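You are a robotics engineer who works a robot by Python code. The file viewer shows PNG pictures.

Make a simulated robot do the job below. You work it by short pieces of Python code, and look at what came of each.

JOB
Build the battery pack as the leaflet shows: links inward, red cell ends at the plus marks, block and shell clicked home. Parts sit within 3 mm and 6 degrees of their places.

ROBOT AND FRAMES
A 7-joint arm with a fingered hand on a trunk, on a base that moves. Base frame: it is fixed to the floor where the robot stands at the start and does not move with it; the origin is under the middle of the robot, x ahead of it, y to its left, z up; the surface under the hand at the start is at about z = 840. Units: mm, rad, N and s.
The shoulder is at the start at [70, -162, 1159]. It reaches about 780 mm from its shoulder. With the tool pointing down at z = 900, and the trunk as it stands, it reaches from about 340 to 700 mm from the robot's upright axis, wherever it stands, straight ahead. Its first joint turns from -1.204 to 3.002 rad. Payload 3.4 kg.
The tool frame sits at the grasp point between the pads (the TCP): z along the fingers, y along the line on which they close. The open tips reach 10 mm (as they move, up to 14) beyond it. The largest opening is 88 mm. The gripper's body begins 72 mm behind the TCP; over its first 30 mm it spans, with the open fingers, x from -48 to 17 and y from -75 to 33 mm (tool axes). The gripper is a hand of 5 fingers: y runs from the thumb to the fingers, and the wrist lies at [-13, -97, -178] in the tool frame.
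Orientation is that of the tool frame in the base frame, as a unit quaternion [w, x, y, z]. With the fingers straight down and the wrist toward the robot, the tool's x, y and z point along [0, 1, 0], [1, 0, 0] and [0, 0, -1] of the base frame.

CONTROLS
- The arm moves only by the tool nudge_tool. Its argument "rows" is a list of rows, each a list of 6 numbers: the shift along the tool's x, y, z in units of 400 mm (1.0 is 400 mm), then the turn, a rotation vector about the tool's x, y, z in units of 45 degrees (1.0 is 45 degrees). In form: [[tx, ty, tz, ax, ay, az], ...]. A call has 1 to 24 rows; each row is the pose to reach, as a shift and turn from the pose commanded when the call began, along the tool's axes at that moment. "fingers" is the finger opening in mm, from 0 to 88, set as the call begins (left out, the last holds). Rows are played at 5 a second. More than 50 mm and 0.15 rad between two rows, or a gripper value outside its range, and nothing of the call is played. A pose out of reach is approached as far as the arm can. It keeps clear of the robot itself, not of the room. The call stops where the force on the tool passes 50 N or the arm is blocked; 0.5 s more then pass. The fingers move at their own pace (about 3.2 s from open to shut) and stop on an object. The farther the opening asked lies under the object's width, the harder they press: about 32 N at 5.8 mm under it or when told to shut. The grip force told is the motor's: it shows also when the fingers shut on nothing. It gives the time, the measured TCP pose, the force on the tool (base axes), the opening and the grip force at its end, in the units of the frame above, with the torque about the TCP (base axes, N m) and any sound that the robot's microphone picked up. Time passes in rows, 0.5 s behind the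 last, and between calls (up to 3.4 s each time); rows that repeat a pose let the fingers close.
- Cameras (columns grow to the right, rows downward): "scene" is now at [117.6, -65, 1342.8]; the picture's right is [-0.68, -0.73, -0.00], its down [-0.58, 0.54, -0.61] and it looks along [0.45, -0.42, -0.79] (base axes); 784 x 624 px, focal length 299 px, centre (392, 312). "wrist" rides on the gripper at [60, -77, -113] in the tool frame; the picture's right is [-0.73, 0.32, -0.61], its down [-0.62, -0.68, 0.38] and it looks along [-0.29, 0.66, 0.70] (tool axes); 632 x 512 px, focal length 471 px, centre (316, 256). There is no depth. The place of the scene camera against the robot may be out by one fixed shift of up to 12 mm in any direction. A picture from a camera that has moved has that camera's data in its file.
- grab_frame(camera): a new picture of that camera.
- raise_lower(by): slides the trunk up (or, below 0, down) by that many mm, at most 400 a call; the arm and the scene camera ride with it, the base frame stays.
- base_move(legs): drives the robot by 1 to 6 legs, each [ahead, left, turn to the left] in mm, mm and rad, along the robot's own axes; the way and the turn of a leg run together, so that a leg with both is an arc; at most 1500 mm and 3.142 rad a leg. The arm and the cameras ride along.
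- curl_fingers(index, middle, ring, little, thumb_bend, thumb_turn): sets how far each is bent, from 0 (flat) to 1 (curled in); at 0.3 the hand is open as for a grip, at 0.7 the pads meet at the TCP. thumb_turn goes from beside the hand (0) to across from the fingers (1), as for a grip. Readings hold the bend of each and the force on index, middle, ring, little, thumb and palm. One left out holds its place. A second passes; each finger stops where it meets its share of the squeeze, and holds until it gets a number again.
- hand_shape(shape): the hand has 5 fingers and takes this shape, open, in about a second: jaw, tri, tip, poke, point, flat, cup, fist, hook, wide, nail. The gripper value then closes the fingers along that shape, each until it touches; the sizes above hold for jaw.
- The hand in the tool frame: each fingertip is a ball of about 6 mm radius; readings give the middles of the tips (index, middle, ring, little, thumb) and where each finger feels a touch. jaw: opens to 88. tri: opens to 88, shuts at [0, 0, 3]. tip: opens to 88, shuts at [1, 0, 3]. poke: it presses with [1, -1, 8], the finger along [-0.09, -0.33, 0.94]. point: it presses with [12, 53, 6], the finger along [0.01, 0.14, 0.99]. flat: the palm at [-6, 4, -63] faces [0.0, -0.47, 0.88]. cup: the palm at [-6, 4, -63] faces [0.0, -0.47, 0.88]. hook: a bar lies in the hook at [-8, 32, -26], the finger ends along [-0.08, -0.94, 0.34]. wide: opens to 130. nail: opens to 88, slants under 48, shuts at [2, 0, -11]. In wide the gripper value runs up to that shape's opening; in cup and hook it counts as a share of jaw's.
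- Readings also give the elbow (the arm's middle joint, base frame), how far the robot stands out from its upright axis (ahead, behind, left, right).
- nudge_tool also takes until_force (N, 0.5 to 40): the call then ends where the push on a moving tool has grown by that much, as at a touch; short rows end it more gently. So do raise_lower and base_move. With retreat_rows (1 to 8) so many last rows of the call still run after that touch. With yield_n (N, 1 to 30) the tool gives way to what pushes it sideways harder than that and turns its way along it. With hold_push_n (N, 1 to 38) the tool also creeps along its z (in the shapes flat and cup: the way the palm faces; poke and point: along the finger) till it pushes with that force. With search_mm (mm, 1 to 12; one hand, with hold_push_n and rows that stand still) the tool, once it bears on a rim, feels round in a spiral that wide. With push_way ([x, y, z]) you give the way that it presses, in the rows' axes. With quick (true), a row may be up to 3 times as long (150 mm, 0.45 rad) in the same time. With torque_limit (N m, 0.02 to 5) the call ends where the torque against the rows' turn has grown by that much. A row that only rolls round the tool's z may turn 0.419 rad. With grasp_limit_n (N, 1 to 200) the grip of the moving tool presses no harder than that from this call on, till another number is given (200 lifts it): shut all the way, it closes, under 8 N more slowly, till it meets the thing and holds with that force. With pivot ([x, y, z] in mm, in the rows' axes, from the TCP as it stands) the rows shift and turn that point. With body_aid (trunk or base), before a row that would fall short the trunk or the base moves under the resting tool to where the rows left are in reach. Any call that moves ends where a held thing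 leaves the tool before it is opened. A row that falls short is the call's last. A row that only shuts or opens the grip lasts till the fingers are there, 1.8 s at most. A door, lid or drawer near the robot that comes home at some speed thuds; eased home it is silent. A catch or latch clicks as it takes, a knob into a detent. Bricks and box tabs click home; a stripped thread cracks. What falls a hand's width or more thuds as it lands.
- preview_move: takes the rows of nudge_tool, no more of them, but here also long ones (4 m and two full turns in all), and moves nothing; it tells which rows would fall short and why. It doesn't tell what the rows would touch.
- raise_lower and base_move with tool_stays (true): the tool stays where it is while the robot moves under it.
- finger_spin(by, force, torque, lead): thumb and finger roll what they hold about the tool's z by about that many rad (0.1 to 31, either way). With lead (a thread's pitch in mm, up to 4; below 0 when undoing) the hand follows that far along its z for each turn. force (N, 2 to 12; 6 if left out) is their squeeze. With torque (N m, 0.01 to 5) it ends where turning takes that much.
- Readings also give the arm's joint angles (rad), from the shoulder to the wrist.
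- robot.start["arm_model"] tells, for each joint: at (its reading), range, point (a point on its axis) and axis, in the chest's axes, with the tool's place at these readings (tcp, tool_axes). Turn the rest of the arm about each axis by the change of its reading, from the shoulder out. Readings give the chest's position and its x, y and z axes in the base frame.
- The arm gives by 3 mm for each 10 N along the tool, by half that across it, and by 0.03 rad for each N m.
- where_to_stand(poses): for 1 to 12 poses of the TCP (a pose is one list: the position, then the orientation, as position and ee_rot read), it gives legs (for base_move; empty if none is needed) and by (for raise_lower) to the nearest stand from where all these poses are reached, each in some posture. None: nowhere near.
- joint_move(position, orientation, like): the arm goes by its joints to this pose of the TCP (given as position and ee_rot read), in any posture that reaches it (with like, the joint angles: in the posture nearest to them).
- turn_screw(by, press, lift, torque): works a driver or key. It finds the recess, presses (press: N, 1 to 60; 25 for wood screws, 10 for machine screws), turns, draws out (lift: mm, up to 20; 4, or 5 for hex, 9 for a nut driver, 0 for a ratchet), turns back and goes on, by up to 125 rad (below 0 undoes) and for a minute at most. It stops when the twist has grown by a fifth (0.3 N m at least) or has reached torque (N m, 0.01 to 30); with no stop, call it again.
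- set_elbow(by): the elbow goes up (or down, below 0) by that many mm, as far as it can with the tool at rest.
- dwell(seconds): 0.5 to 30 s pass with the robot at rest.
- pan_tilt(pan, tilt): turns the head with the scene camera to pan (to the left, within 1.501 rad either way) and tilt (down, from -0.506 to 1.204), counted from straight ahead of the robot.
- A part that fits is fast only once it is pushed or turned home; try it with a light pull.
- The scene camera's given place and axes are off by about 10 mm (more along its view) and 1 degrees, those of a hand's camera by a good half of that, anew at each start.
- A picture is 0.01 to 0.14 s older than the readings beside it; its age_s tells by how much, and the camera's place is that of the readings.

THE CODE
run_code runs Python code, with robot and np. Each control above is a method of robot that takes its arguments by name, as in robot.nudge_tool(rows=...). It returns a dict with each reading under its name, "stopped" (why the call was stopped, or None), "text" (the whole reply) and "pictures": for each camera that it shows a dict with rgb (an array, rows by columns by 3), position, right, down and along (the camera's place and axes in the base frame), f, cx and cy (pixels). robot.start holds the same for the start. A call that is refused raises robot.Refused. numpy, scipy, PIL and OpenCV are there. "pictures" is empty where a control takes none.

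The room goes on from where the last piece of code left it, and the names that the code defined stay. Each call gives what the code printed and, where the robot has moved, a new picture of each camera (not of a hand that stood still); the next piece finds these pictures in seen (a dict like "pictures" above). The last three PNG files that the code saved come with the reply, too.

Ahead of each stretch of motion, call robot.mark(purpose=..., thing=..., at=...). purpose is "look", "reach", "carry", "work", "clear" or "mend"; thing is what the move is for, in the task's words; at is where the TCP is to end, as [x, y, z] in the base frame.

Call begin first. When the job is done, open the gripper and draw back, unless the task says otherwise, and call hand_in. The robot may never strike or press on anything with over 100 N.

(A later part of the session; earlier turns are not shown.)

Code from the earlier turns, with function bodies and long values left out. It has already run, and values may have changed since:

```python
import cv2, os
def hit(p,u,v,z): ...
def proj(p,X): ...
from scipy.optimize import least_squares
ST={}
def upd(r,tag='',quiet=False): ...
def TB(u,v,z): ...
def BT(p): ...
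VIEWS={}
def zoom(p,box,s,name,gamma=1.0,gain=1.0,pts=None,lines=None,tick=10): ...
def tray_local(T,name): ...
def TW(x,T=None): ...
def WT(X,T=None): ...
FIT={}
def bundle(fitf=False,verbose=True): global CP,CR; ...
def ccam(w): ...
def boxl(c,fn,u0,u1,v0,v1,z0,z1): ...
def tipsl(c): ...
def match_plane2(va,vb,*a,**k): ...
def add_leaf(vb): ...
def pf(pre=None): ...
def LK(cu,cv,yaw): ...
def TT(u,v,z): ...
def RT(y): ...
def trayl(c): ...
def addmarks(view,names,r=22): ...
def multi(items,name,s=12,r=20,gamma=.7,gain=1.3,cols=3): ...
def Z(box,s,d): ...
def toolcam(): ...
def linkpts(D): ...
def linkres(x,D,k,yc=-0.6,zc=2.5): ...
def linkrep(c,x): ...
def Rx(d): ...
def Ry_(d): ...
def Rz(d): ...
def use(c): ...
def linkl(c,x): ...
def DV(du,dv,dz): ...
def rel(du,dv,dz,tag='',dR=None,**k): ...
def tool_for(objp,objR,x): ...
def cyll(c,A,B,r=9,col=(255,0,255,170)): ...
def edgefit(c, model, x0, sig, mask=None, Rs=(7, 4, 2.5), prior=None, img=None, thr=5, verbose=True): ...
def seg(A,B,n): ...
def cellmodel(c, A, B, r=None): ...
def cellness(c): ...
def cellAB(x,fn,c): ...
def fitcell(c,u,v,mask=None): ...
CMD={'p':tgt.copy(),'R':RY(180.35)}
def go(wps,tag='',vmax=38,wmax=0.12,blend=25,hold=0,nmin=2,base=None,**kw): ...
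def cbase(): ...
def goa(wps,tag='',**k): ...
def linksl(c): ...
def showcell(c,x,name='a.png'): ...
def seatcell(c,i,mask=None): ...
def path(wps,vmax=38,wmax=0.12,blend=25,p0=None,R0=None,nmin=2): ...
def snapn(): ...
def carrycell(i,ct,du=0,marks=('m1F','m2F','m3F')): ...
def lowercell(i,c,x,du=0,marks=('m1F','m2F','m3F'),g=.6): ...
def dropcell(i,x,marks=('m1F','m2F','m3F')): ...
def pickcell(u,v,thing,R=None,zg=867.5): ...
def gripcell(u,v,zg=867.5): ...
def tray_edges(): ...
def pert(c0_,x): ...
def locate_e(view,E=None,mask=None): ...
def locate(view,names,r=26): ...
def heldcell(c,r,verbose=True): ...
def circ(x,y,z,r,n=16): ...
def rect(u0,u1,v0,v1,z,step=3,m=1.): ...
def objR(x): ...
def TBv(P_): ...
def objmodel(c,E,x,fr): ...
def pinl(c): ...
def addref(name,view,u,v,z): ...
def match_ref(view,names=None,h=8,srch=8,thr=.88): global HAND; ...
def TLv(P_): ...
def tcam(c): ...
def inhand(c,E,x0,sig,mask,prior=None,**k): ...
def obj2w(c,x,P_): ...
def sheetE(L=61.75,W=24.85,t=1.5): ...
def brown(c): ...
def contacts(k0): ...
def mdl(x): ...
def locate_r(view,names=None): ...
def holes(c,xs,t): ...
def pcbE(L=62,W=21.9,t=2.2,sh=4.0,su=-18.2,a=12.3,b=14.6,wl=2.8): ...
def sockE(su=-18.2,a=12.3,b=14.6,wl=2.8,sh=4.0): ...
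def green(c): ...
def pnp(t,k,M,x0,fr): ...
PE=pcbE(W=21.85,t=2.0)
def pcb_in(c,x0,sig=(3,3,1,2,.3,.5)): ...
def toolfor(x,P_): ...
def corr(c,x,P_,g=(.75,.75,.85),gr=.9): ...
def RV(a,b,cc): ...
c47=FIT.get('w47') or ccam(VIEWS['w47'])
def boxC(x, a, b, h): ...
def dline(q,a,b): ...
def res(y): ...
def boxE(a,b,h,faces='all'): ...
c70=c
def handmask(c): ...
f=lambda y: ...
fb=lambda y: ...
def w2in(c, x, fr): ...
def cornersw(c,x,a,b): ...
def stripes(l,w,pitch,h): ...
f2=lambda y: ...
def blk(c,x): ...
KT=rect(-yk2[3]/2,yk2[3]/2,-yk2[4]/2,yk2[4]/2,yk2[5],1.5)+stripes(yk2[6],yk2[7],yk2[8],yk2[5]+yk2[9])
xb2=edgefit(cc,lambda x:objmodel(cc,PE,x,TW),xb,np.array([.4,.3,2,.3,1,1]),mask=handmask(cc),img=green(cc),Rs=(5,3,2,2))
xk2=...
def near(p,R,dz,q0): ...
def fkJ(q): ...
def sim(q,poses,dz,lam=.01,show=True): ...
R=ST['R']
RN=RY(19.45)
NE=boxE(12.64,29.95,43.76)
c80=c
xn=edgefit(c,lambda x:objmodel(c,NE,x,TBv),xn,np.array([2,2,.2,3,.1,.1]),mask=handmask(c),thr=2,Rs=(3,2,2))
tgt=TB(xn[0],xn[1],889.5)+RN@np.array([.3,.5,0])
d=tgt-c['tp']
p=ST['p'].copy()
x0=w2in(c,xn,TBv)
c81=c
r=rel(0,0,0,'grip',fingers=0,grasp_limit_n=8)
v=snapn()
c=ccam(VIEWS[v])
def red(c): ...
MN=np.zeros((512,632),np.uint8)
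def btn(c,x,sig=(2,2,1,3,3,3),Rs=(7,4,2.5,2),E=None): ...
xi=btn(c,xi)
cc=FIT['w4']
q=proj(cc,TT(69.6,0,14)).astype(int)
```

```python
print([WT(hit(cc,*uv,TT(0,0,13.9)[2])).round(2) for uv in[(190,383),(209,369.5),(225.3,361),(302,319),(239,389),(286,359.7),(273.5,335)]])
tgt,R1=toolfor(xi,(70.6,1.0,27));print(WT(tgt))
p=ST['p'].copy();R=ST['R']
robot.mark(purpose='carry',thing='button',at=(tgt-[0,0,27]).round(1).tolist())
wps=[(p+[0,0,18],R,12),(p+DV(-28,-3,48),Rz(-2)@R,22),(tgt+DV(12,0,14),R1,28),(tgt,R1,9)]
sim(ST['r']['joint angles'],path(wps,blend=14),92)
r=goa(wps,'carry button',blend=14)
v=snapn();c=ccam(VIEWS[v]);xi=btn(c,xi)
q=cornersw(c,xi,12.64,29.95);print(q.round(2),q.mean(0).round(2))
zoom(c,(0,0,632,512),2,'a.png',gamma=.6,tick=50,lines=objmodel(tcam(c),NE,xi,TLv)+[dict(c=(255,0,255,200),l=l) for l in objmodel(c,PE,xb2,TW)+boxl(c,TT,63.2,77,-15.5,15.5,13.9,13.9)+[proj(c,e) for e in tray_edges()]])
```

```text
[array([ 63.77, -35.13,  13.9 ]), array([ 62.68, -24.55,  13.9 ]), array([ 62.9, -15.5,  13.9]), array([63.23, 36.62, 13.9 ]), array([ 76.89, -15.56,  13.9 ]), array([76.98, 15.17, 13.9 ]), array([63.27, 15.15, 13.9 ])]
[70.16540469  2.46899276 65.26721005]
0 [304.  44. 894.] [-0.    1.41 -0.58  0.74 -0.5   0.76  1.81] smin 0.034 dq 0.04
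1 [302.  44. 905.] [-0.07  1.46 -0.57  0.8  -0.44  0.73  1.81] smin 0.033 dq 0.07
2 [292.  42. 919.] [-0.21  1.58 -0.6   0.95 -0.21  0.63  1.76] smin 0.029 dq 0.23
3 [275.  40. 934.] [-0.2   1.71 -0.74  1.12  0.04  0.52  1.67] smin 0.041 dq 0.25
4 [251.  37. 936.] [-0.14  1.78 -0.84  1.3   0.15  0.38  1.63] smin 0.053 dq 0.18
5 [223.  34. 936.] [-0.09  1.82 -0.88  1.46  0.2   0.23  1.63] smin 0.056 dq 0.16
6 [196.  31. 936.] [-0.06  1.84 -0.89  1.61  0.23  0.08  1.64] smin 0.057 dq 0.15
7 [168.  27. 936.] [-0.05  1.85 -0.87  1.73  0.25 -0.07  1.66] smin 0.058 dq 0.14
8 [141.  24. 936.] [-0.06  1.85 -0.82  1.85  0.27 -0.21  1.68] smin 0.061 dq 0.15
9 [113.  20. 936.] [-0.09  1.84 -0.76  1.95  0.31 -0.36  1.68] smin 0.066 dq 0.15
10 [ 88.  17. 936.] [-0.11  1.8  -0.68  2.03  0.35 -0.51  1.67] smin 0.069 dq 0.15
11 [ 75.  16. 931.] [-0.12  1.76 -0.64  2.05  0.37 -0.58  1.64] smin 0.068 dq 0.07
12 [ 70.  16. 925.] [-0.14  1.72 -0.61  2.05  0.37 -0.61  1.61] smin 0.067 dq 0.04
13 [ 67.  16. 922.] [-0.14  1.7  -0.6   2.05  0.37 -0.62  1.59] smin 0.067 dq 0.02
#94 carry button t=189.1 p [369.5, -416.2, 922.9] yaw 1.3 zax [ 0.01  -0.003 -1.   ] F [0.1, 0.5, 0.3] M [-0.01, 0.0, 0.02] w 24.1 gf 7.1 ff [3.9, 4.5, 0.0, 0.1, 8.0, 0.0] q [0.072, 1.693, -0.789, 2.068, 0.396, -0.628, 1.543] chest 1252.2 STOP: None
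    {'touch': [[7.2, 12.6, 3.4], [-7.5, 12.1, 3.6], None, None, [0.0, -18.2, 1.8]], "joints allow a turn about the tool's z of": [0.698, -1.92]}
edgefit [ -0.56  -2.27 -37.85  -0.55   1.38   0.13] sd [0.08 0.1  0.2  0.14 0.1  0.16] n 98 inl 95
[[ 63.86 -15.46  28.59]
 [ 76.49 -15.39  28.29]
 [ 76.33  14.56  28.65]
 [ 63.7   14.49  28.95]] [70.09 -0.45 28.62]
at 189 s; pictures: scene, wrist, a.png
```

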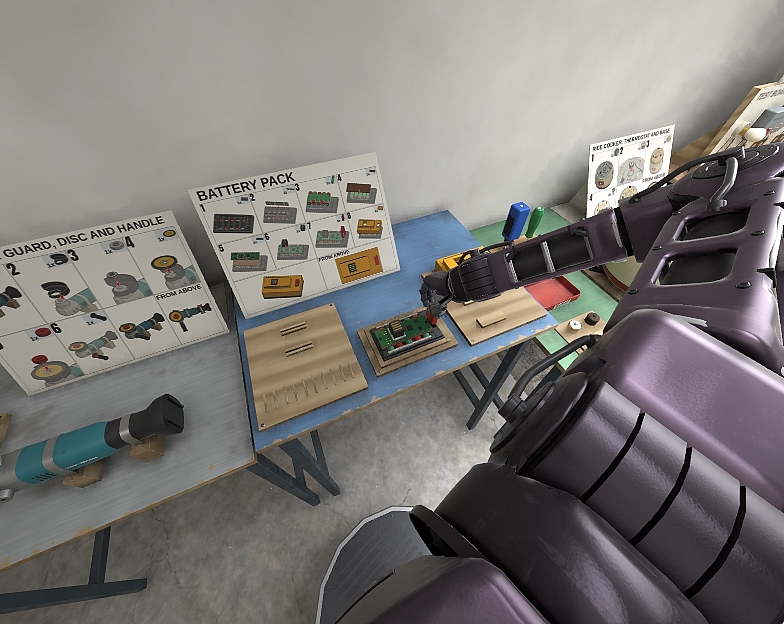

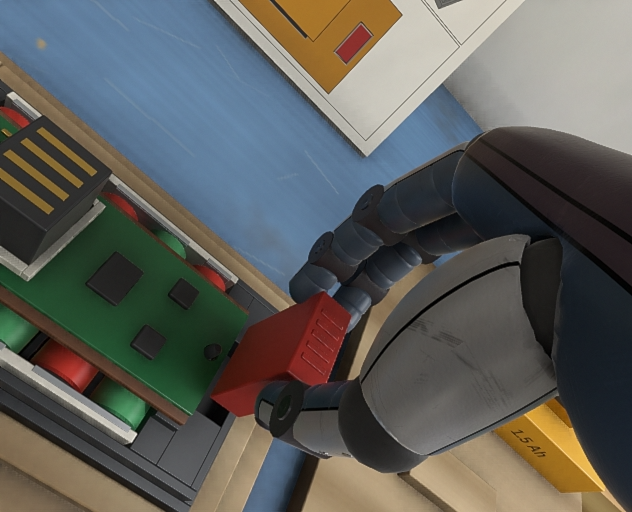

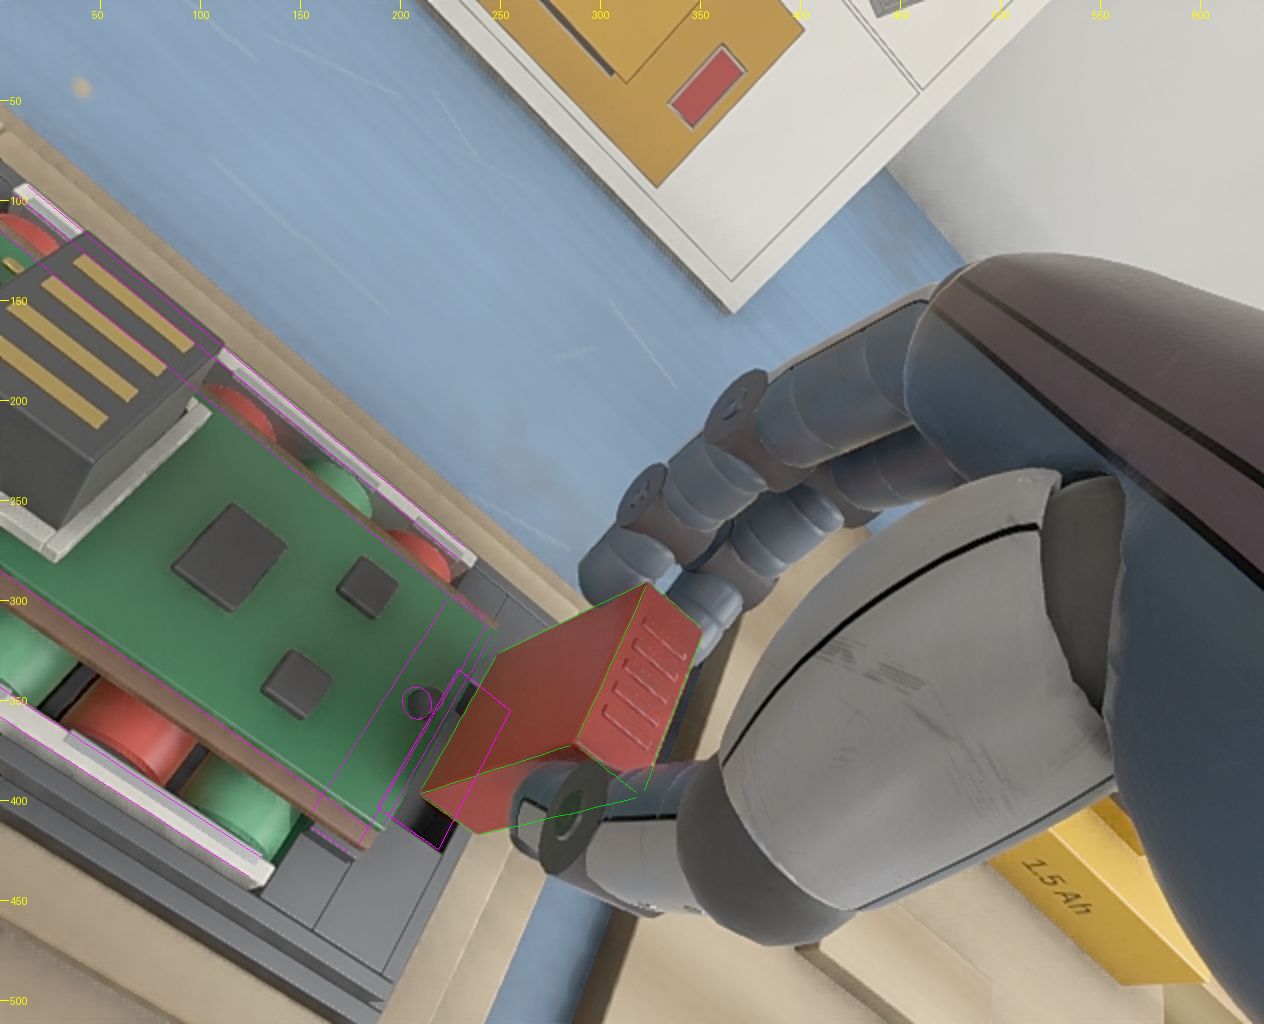

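```python
def wE(E,x): R=objR(x);return [TW(x[:3]+e@R.T) for e in E]
XB=np.array([.62,-.05,24.0,-.15,.2,-1.5]);XK=xk2.copy()
RE=wE(PE,XB)+wE(KT,XK)+[TW(seg((65.5,-15.55,13.9),(76.3,-15.55,13.9),12)),TW(seg((76.95,-15,13.9),(76.95,14,13.9),20)),TW(seg((64,15.2,13.9),(76,15.2,13.9),10))]
def redmask(c):
    m=np.zeros((512,632),np.uint8);h=cv2.convexHull(np.vstack(objmodel(tcam(c),NE,xi,TLv)).astype(np.int32));cv2.fillConvexPoly(m,h,1);return cv2.dilate(m,np.ones((7,7),np.uint8))
def loc_right(view):
    c0_=ccam(VIEWS[view]);mask=handmask(c0_)|redmask(c0_)
    x=edgefit(c0_,lambda x:[proj(pert(c0_,x),e) for e in RE],np.zeros(6),np.array([.7,.7,.6,2,2,2]),mask=mask,Rs=(3.5,2.5,2),thr=4)
    c=FIT[view]=pert(c0_,x);print('tcp',WT(c['tp']).round(2));return c
c=loc_right(v)
q=cornersw(c,xi,12.64,29.95);print(q.round(2),q.mean(0).round(2))
zoom(c,(140,290,290,450),7,'a.png',gamma=.55,tick=10,lines=objmodel(tcam(c),NE,xi,TLv)+[dict(c=(255,0,255,200),l=proj(c,e)) for e in RE]+pinl(c))
```

```text
edgefit [-0.75  1.    0.61  2.99 -2.24 -3.1 ] sd [0.07 0.06 0.08 1.26 1.05 0.95] n 241 inl 206
tcp [69.91  0.42 67.1 ]
[[ 62.97 -16.43  29.21]
 [ 75.6  -16.4   28.86]
 [ 75.54  13.55  29.26]
 [ 62.9   13.52  29.6 ]] [69.25 -1.44 29.23]
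at 189 s; pictures: a.png
```

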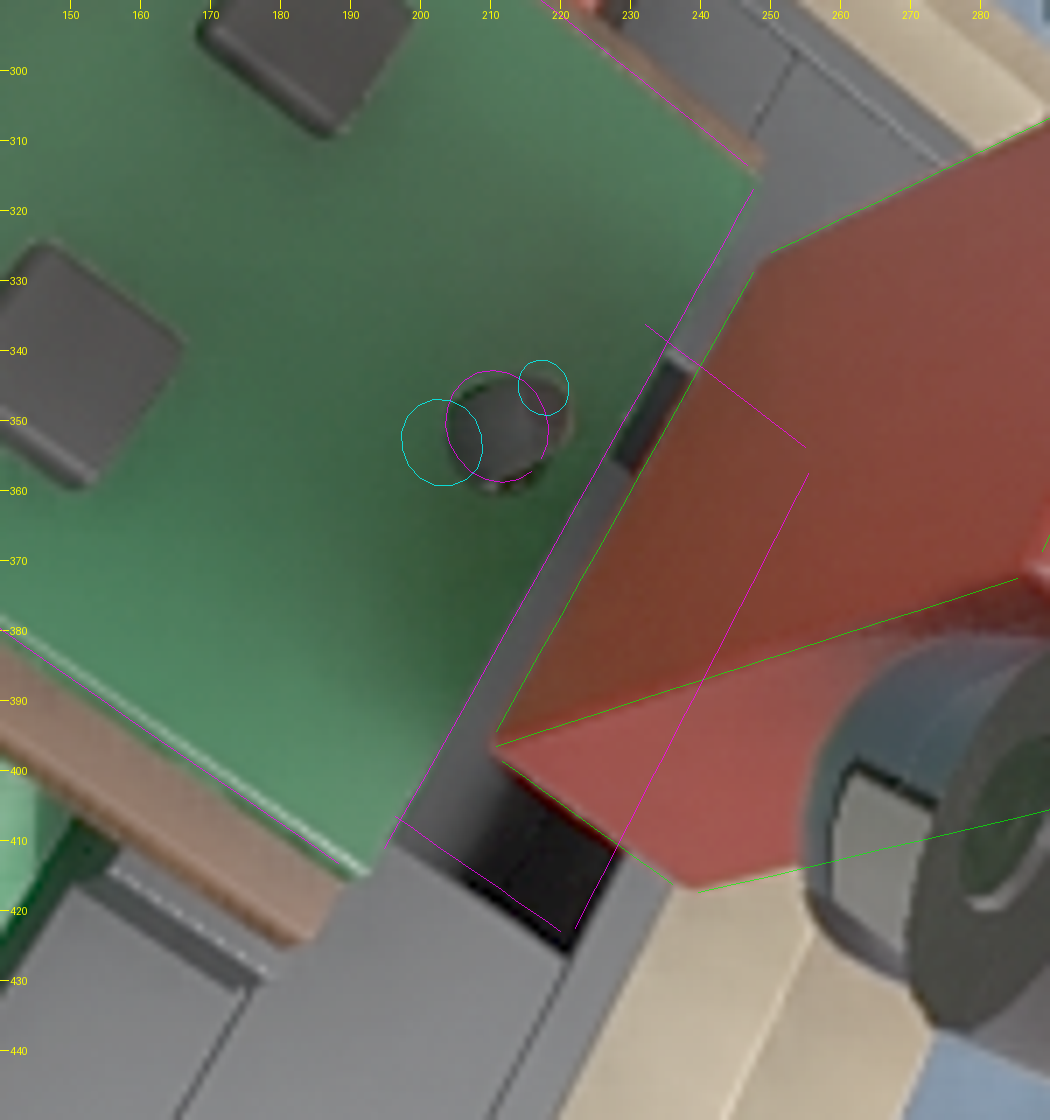

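```python
RE=[TW(seg((65.5,-15.55,13.9),(76.3,-15.55,13.9),30)),TW(seg((76.95,-15,13.9),(76.95,14,13.9),60)),TW(seg((64,15.2,13.9),(76,15.2,13.9),30)),TW(seg((76.95,-36,13.9),(76.95,-17,13.9),15)),TW(seg((63.15,-36,13.9),(63.15,-26,13.9),10)),TW(seg((62.6,-20,23.5),(62.6,20,23.5),15))]+[e[::2] for e in wE(KT,XK)]
c=loc_right(v)
q=cornersw(c,xi,12.64,29.95);print(q.round(2),q.mean(0).round(2))
zoom(c,(140,290,290,450),5,'b.png',gamma=.55,tick=10,lines=[dict(c=(255,0,255,200),l=proj(c,e)) for e in RE]+pinl(c))
pt,Rt=corr(c,xi,(70.3,-.15,16.0),g=(.8,.8,.95))
p=ST['p'].copy()
r=go([(np.r_[pt[:2],p[2]-3],Rt,2.5),(pt,Rt,3)],'lower',blend=0,until_force=2.5)
v=snapn();c=ccam(VIEWS[v]);xi=btn(c,xi,Rs=(3,2,2),E=[e for i,e in enumerate(NE) if i!=5],sig=(1,1,.2,2,2,2));c=loc_right(v)
q=cornersw(c,xi,12.64,29.95);print(q.round(2),q.mean(0).round(2))
zoom(c,(160,270,370,450),5.5,'a.png',gamma=.55,tick=10,lines=objmodel(tcam(c),NE,xi,TLv)+[dict(c=(255,0,255,200),l=proj(c,e)) for e in RE]+pinl(c))
```

```text
edgefit [ 0.52  0.9  -0.1  -0.52 -1.57  3.29] sd [0.1  0.06 0.08 1.45 1.59 0.99] n 140 inl 133
tcp [69.59  1.65 66.39]
[[ 62.89 -15.22  28.46]
 [ 75.52 -15.11  28.16]
 [ 75.26  14.83  28.57]
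 [ 62.63  14.72  28.87]] [69.08 -0.19 28.52]
corr [  0.27   0.45 -11.92] [-0.7  -1.23 -0.45]
#95 lower t=190.6 p [371.9, -414.9, 909.6] yaw 0.4 zax [-0.009 -0.029 -1.   ] F [0.3, -0.4, -0.4] M [0.01, 0.03, -0.01] w 24.0 gf 8.0 ff [3.7, 4.4, 0.1, 0.1, 8.1, 0.1] q [0.065, 1.641, -0.771, 2.049, 0.405, -0.689, 1.496] chest 1252.2 STOP: None
    {'touch': [[7.4, 13.2, 2.9], [-7.2, 12.5, 3.8], None, None, [0.3, -18.6, 2.6]], "joints allow a turn about the tool's z of": [0.698, -1.745]}
edgefit [ -0.55  -2.28 -37.83  -0.89   1.31   0.16] sd [0.1  0.08 0.15 0.15 0.13 0.15] n 85 inl 79
edgefit [-0.46  0.32  0.22 -0.04 -1.77  1.11] sd [0.08 0.05 0.08 1.5  1.61 1.03] n 129 inl 112
tcp [70.03  2.72 54.12]
[[ 64.08 -14.35  16.16]
 [ 76.71 -14.51  16.24]
 [ 77.1   15.44  16.42]
 [ 64.46  15.6   16.34]] [70.59  0.55 16.29]
at 191 s; pictures: scene, wrist, b.png, a.png
```

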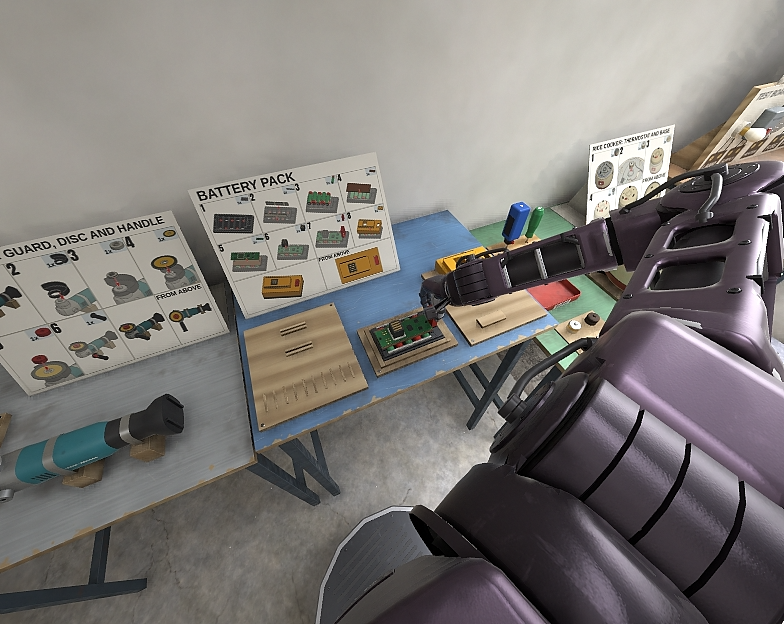

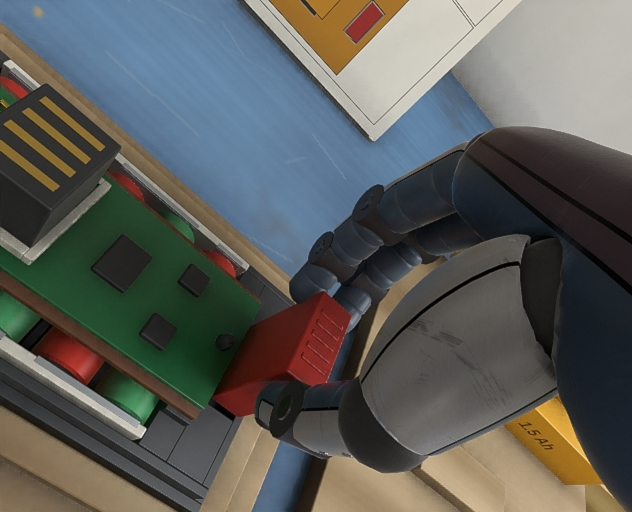

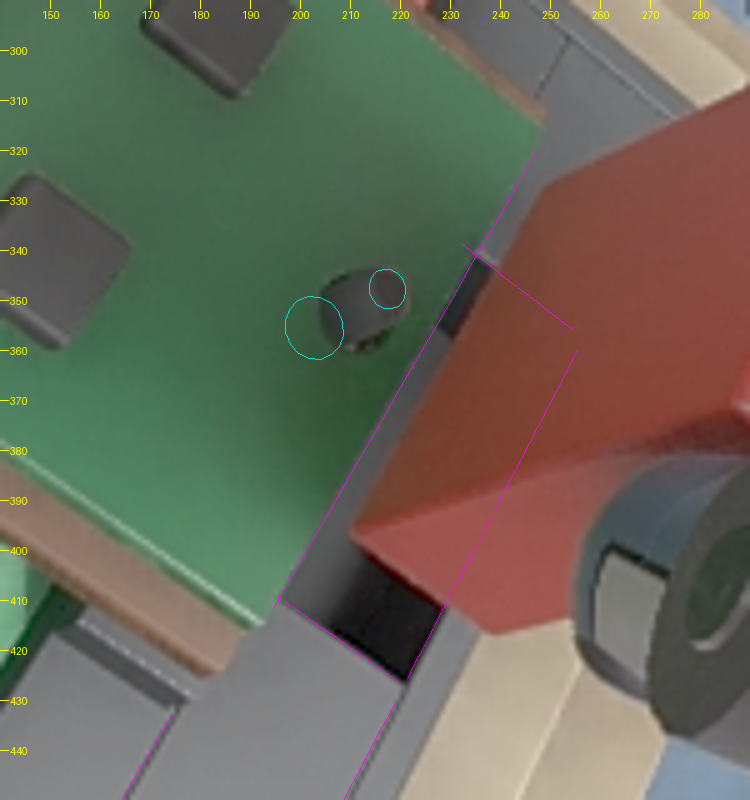

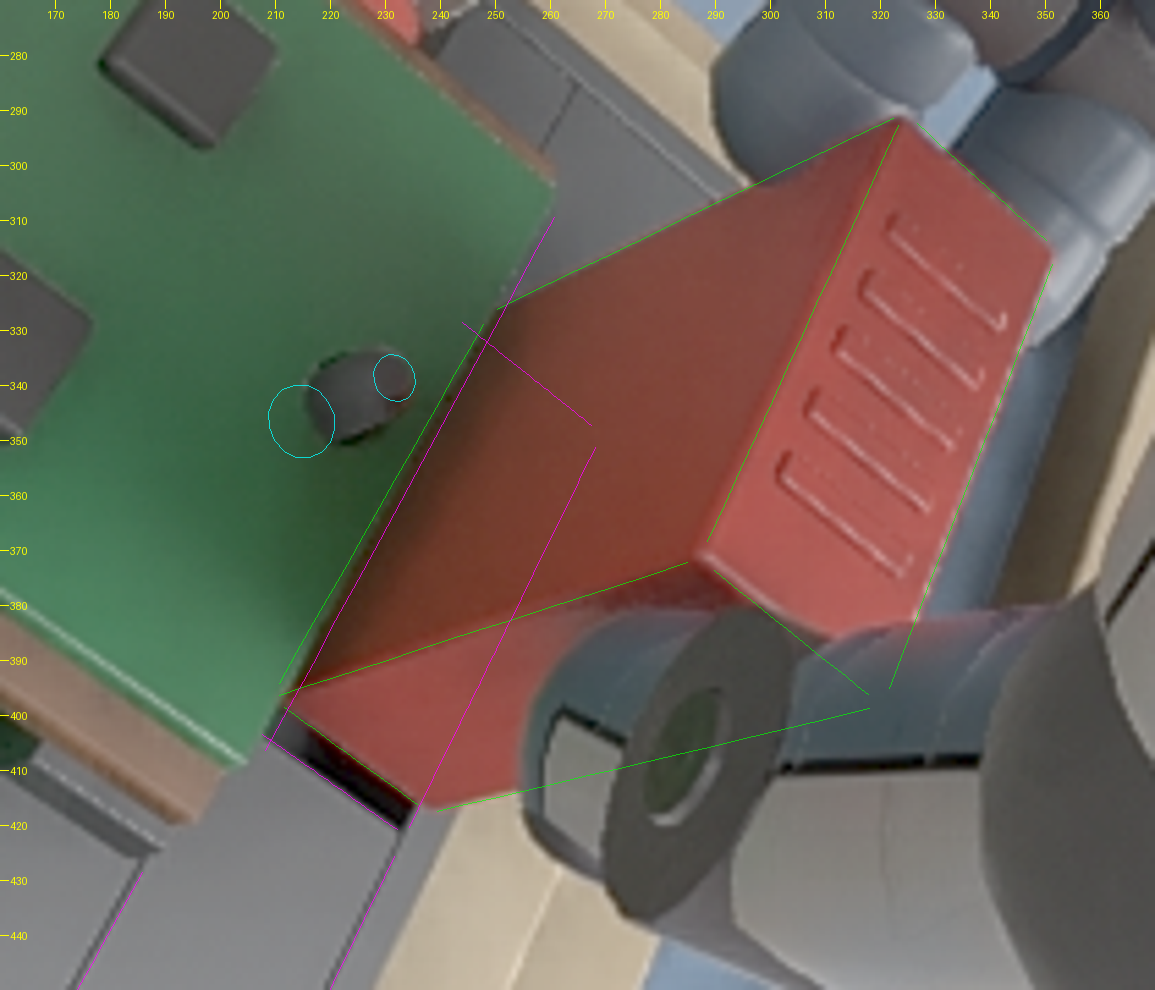

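```python
p=ST['p'].copy();R=RV(0,0,.5)@ST['R']
r=go([(p+DV(-.38,-.55,-1.2),R,1.0),(p+DV(-.38,-.55,-5),R,1.8),(p+DV(-.38,-.55,-17.3),R,2.8)],'insert',blend=0,until_force=3.5)
v=snapn();c=ccam(VIEWS[v]);xi=btn(c,xi,Rs=(5,3,2,2),E=[e for i,e in enumerate(NE) if i not in(4,5)],sig=(1,1,.3,2,2,2));c=loc_right(v)
q=cornersw(c,xi,12.64,29.95);print(q.round(2),q.mean(0).round(2))
zoom(c,(160,270,370,450),5.5,'a.png',gamma=.55,tick=10,lines=objmodel(tcam(c),NE,xi,TLv)+[dict(c=(255,0,255,200),l=proj(c,e)) for e in RE]+pinl(c))
```

```text
#96 insert t=192.9 p [369.9, -416.2, 892.6] yaw 0.9 zax [-0.007 -0.027 -1.   ] F [0.2, 0.0, 3.4] M [-0.05, 0.04, 0.0] w 24.7 gf 7.8 ff [3.5, 5.0, 0.0, 0.1, 7.8, 0.1] q [0.054, 1.59, -0.785, 2.009, 0.358, -0.675, 1.496] chest 1252.3 STOP: None
    {'touch': [[7.3, 12.9, 3.7], [-5.4, 12.6, 3.2], None, None, [-0.1, -17.7, 2.0]], "joints allow a turn about the tool's z of": [0.698, -0.349]}
edgefit [ -0.24  -1.98 -37.69  -0.73   0.06  -0.09] sd [0.25 0.34 0.25 0.19 0.23 0.28] n 63 inl 58
edgefit [-0.3   0.55  0.22  0.33 -0.34  1.13] sd [0.18 0.05 0.08 1.57 1.58 1.54] n 95 inl 79
tcp [70.33  1.84 36.88]
[[ 64.83 -15.    -1.  ]
 [ 77.47 -15.02  -0.66]
 [ 77.51  14.93  -0.62]
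 [ 64.87  14.95  -0.96]] [71.17 -0.03 -0.81]
at 193 s; pictures: scene, wrist, a.png
```

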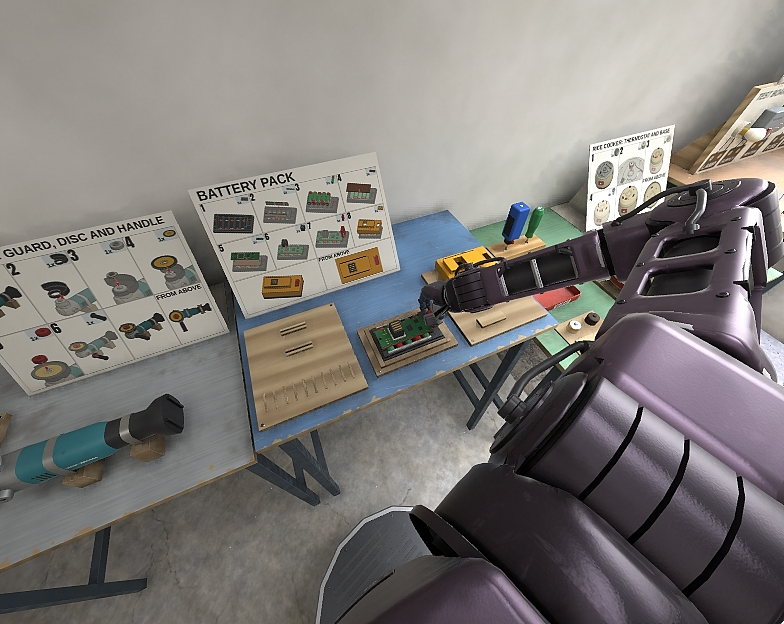

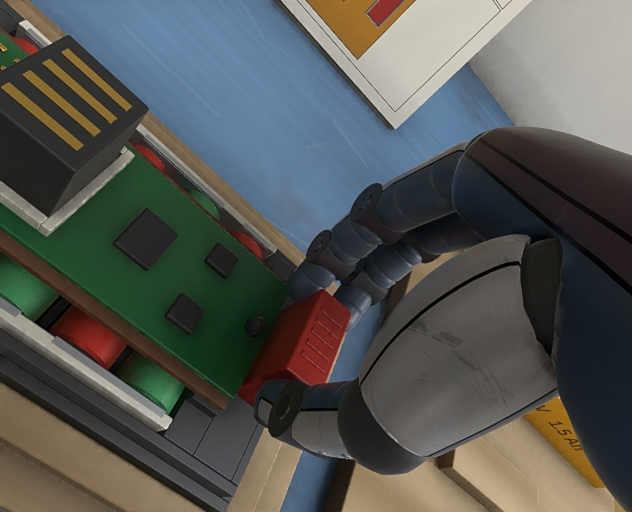

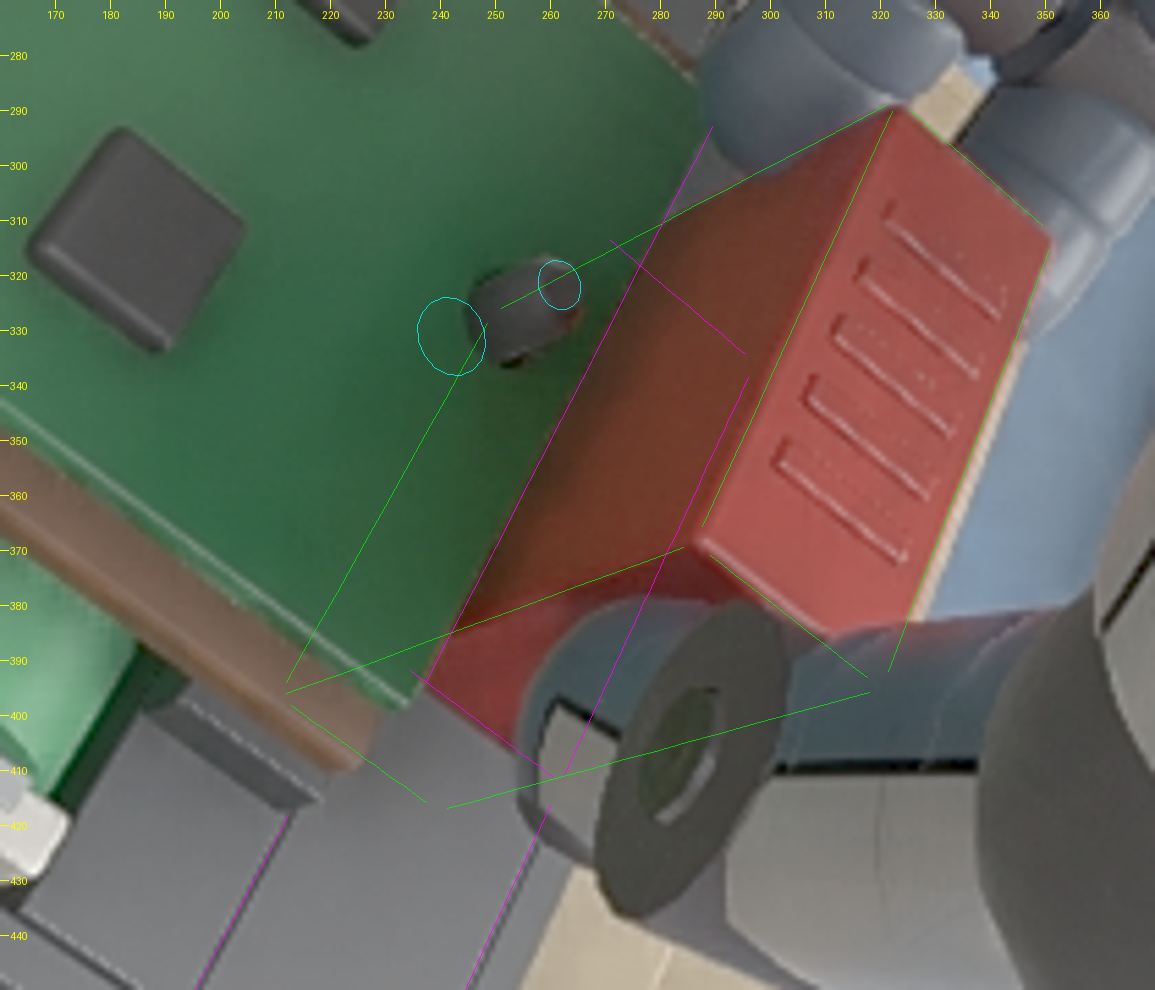

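```python
robot.mark(purpose='clear',thing='button',at=(ST['p']+[0,0,25]).round(1).tolist())
r=rel(0,0,1,'release',fingers=44)
v=snapn();c=loc_right(v)
NT=[e for i,e in enumerate(NE) if i not in(4,5)]
NT=NT[:4]+[seg(e[8],e[-1],8) for e in NT[4:]]
xnb=edgefit(c,lambda x:objmodel(c,NT,x,TW),np.array([70.1,-.15,0,0,0,0]),np.array([.3,.3,1,2,2,2]),mask=handmask(c),thr=2,img=red(c),Rs=(4,3,2))
zoom(c,(160,270,370,450),4,'c.png',gamma=.55,tick=10,lines=objmodel(c,NT,xnb,TW))
zoom(c80,(130,0,460,350),4,'a.png',gamma=.9,tick=10)
zoom(c47,(245,30,495,310),5,'b.png',gamma=.9,tick=10)
```

```text
#97 release t=194.4 p [370.9, -416.3, 894.9] yaw 0.9 zax [-0.007 -0.027 -1.   ] F [-0.2, -0.3, 0.2] M [0.01, 0.02, 0.01] w 44.4 gf 0.2 ff [0.0, 0.0, 0.0, 0.0, 0.0, 0.0] q [0.054, 1.595, -0.785, 2.012, 0.36, -0.675, 1.499] chest 1252.2 STOP: None
    {"joints allow a turn about the tool's z of": [0.698, -0.349]}
edgefit [-0.38  0.11 -0.32  0.19 -1.74 -0.6 ] sd [0.19 0.05 0.1  1.68 1.62 1.58] n 91 inl 68
tcp [70.5   1.43 37.53]
edgefit [70.67 -0.54  0.22  0.13 -0.5   0.38] sd [0.2  0.25 0.26 0.18 0.29 0.24] n 55 inl 53
at 194 s; pictures: scene, wrist, c.png, a.png, b.png
```

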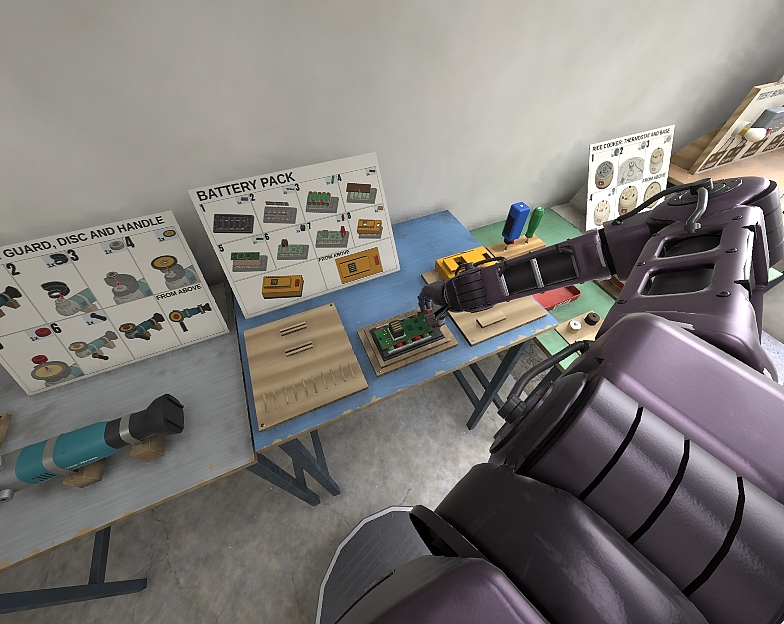

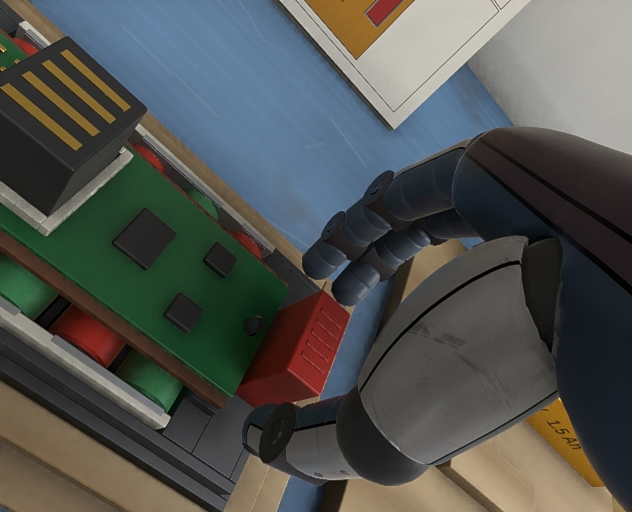

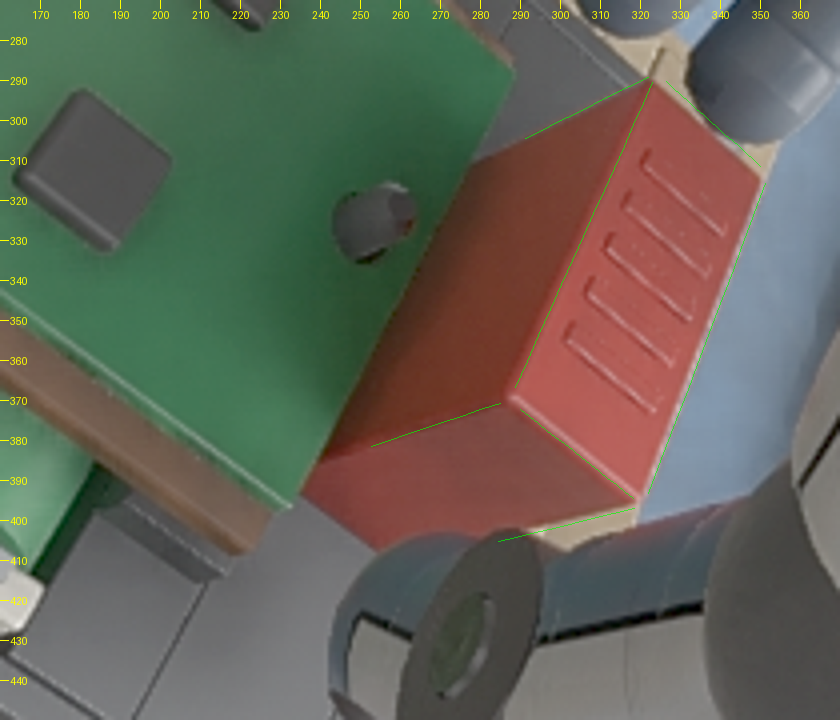

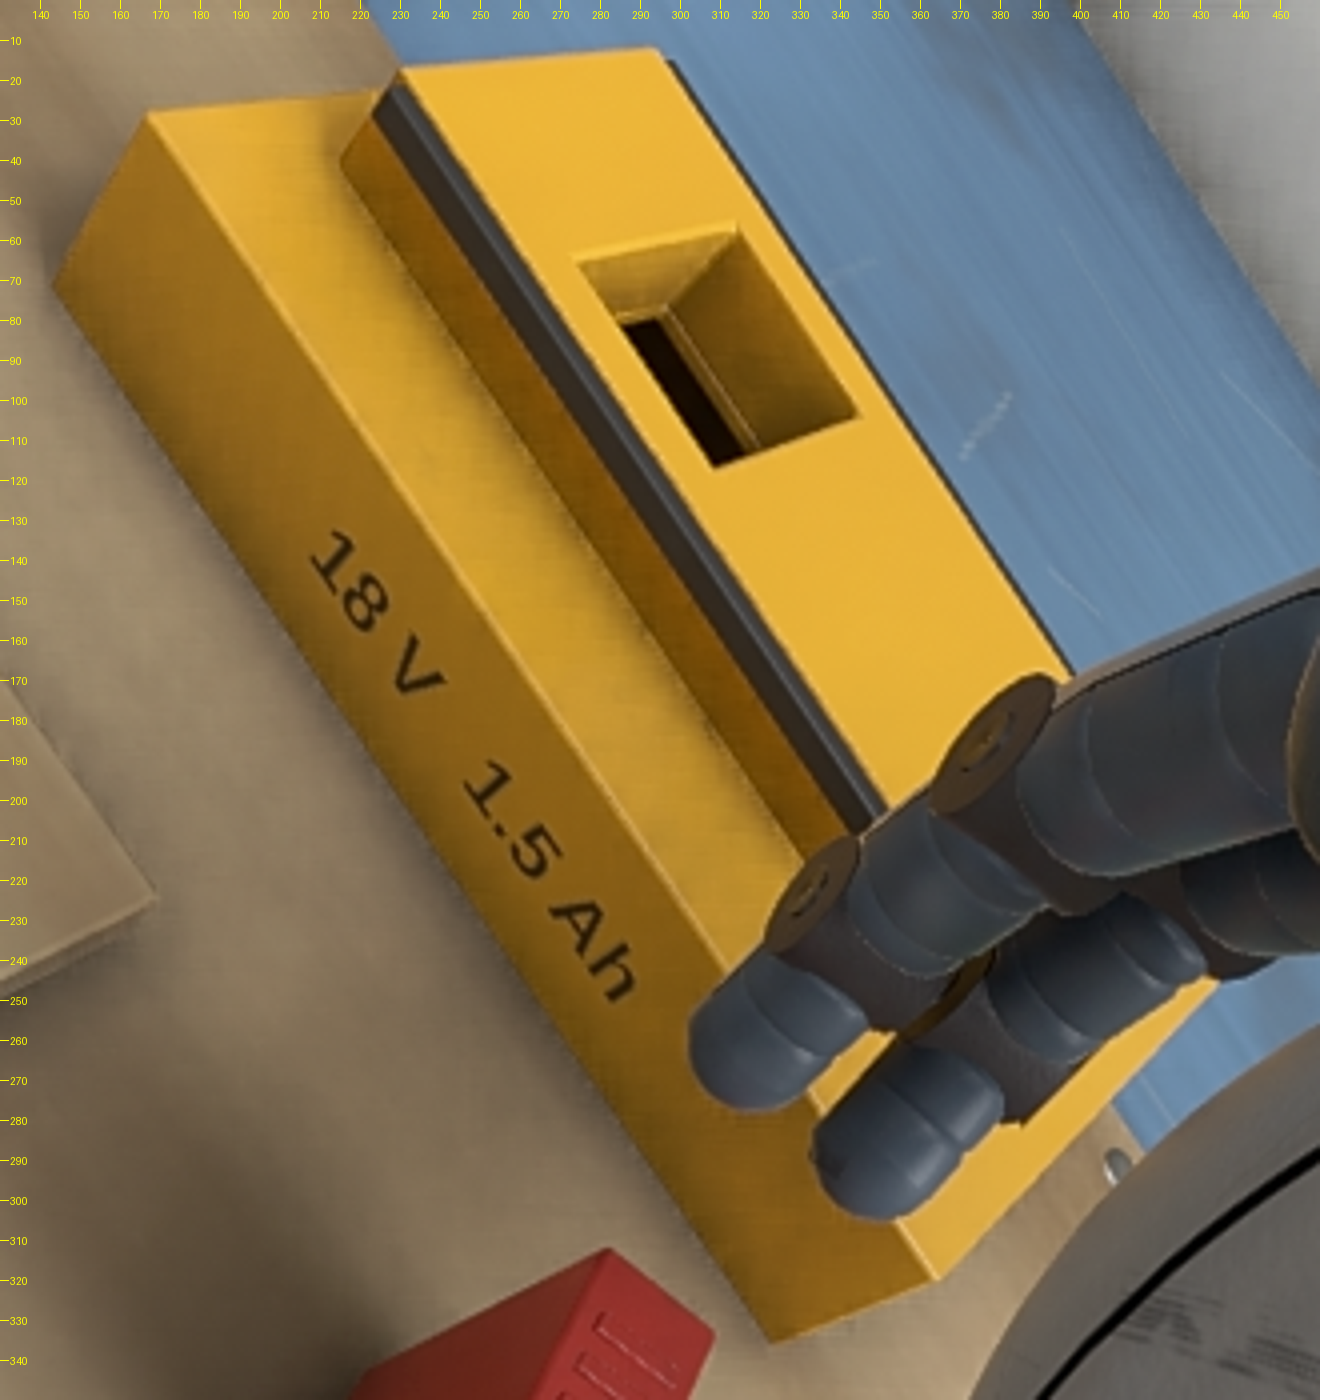

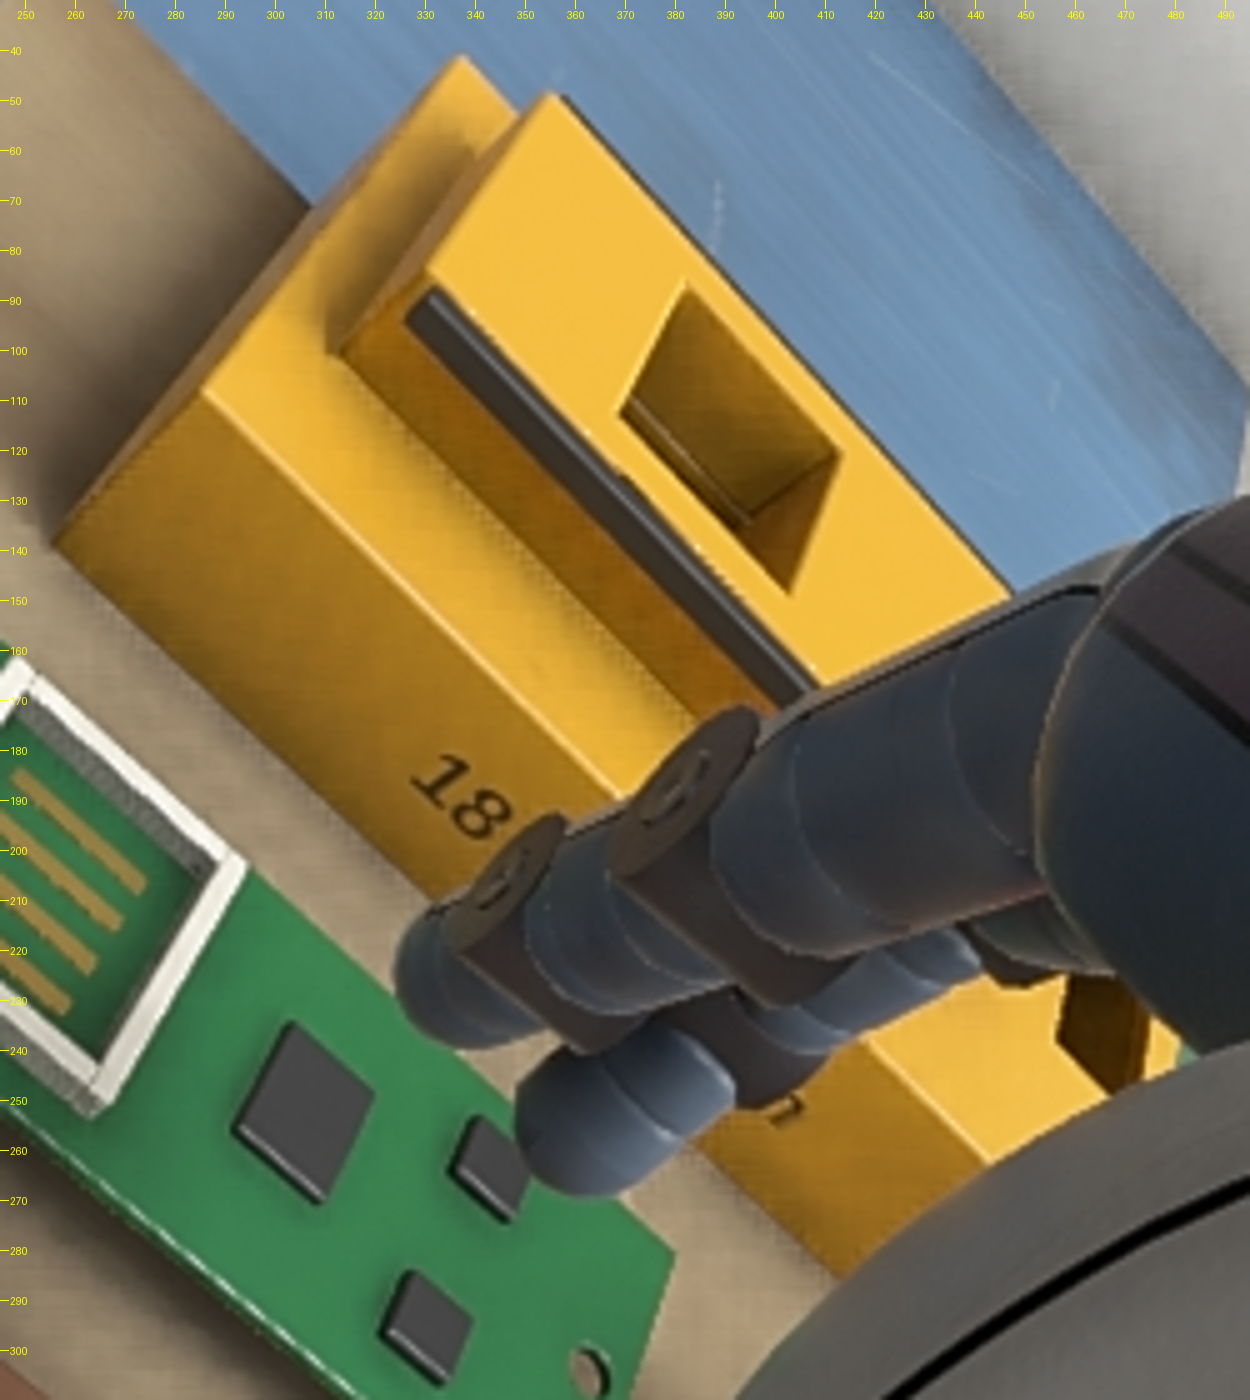

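```python
SP=dict(x=248.5,y=145,yaw=-1.5,L=150,W=87,H=29,tl=-66,tr=45,tw=25.5,th=44.5,w0=-39,w1=-11,ww=16,s0=54,s1=69,sw=16.5)
def spts(s):
    L,W=s['L']/2,s['W']/2
    return dict(bNL=(-L,-W,0),bNR=(L,-W,0),tNL=(-L,-W,s['H']),tNR=(L,-W,s['H']),tFL=(-L,W,s['H']),tFR=(L,W,s['H']),
      TNL=(s['tl'],-s['tw'],s['th']),TFL=(s['tl'],s['tw'],s['th']),BNL=(s['tl'],-s['tw'],s['H']),
      wNL=(s['w0'],-s['ww'],s['th']),wFL=(s['w0'],s['ww'],s['th']),wNR=(s['w1'],-s['ww'],s['th']),wFR=(s['w1'],s['ww'],s['th']),sNL=(s['s0'],-s['sw'],s['H']),sNR=(s['s1'],-s['sw'],s['H']))
SO={'w80':(c80,dict(bNL=(142.7,71.5),bNR=(323.3,336),tNL=(166.3,27.8),tNR=(364.3,320.3),TNL=(230,16.7),TFL=(293.7,11.5),BNL=(214.7,41.5),wNL=(273.7,65.3),wFL=(314,57.5),wNR=(308,117.3),wFR=(345,103.8),sNR=(385.5,282))),
 'w47':(c47,dict(bNL=(255,138.6),tNL=(285.3,108),tFL=(337.3,40.4),TNL=(330.3,84),TFL=(355.6,47.8),BNL=(312.4,101),wNL=(368.6,112.4),wFL=(382.6,87.2),wNR=(403,149.4),wFR=(413.4,120.8),sNL=(456.2,238.2))),
 'w81':(c81,dict(bNR=(355.3,319.3),tNR=(402.6,300.6),sNR=(422.8,261))),
 'w70':(c70,dict(bNR=(83,74),tNR=(107,15)))}
ks=list(SP)
def sres(y):
    s=dict(zip(ks,y));Pn=spts(s);x=np.array([s['x'],s['y'],851.7,s['yaw'],0,0]);o=[(y[:len(ks)]-np.array(list(SP.values())))/10]
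    for i,(n,(cc,ob_)) in enumerate(SO.items()):
        d=y[len(ks)+6*i:len(ks)+6*i+6];o.append(d/np.array([.6,.6,.6,2,2,2]));cp=pert(cc,d)
        o.append(((proj(cp,TBv(x[:3]+np.array([Pn[k] for k in ob_])@objR(x).T))-np.array(list(ob_.values())))/.4).ravel())
    return np.concatenate(o)
s=least_squares(sres,np.r_[list(SP.values()),np.zeros(24)],loss='soft_l1');sd=np.sqrt(np.diag(np.linalg.inv(s.jac.T@s.jac)))
S1=dict(zip(ks,s.x));print({k:(round(float(S1[k]),2),round(float(e),2)) for k,e in zip(ks,sd)},abs(s.fun).max());print(s.x[len(ks):].reshape(-1,6).round(1))
cc=FIT['w4'];zoom(cc,(60,60,360,470),3.3,'a.png',gamma=.55,tick=20,lines=boxl(cc,TT,-62.3,80,-40.1,40.1,13.9,13.9))
cc=FIT['w74'];zoom(cc,(10,190,250,512),4,'b.png',gamma=.5,tick=20,lines=boxl(cc,TT,-62.3,80,-40.1,40.1,13.9,13.9))
cc=FIT['w84'];zoom(cc,(0,330,260,512),5,'c.png',gamma=.5,tick=20,lines=boxl(cc,TT,-62.3,80,-40.1,40.1,13.9,13.9))
```

```text
{'x': (247.78, 0.52), 'y': (144.9, 0.76), 'yaw': (-0.15, 0.21), 'L': (150.08, 0.46), 'W': (87.68, 0.72), 'H': (28.69, 0.18), 'tl': (-65.92, 0.27), 'tr': (45.0, 10.0), 'tw': (23.18, 0.22), 'th': (43.77, 0.24), 'w0': (-40.26, 0.24), 'w1': (-12.8, 0.2), 'ww': (15.93, 0.18), 's0': (53.88, 0.52), 's1': (70.22, 0.3), 'sw': (16.61, 0.44)} 4.7948949236806016
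[[-0.   0.1  0.1 -1.8  0.9  7.5]
 [ 2.9  0.9 -0.1  1.2  0.2 -0.8]
 [-0.4 -0.4 -0.  -0.3  0.7 -0.2]
 [-0.3 -0.2 -0.3 -0.3 -0.  -0.4]]
at 194 s; pictures: a.png, b.png, c.png
```

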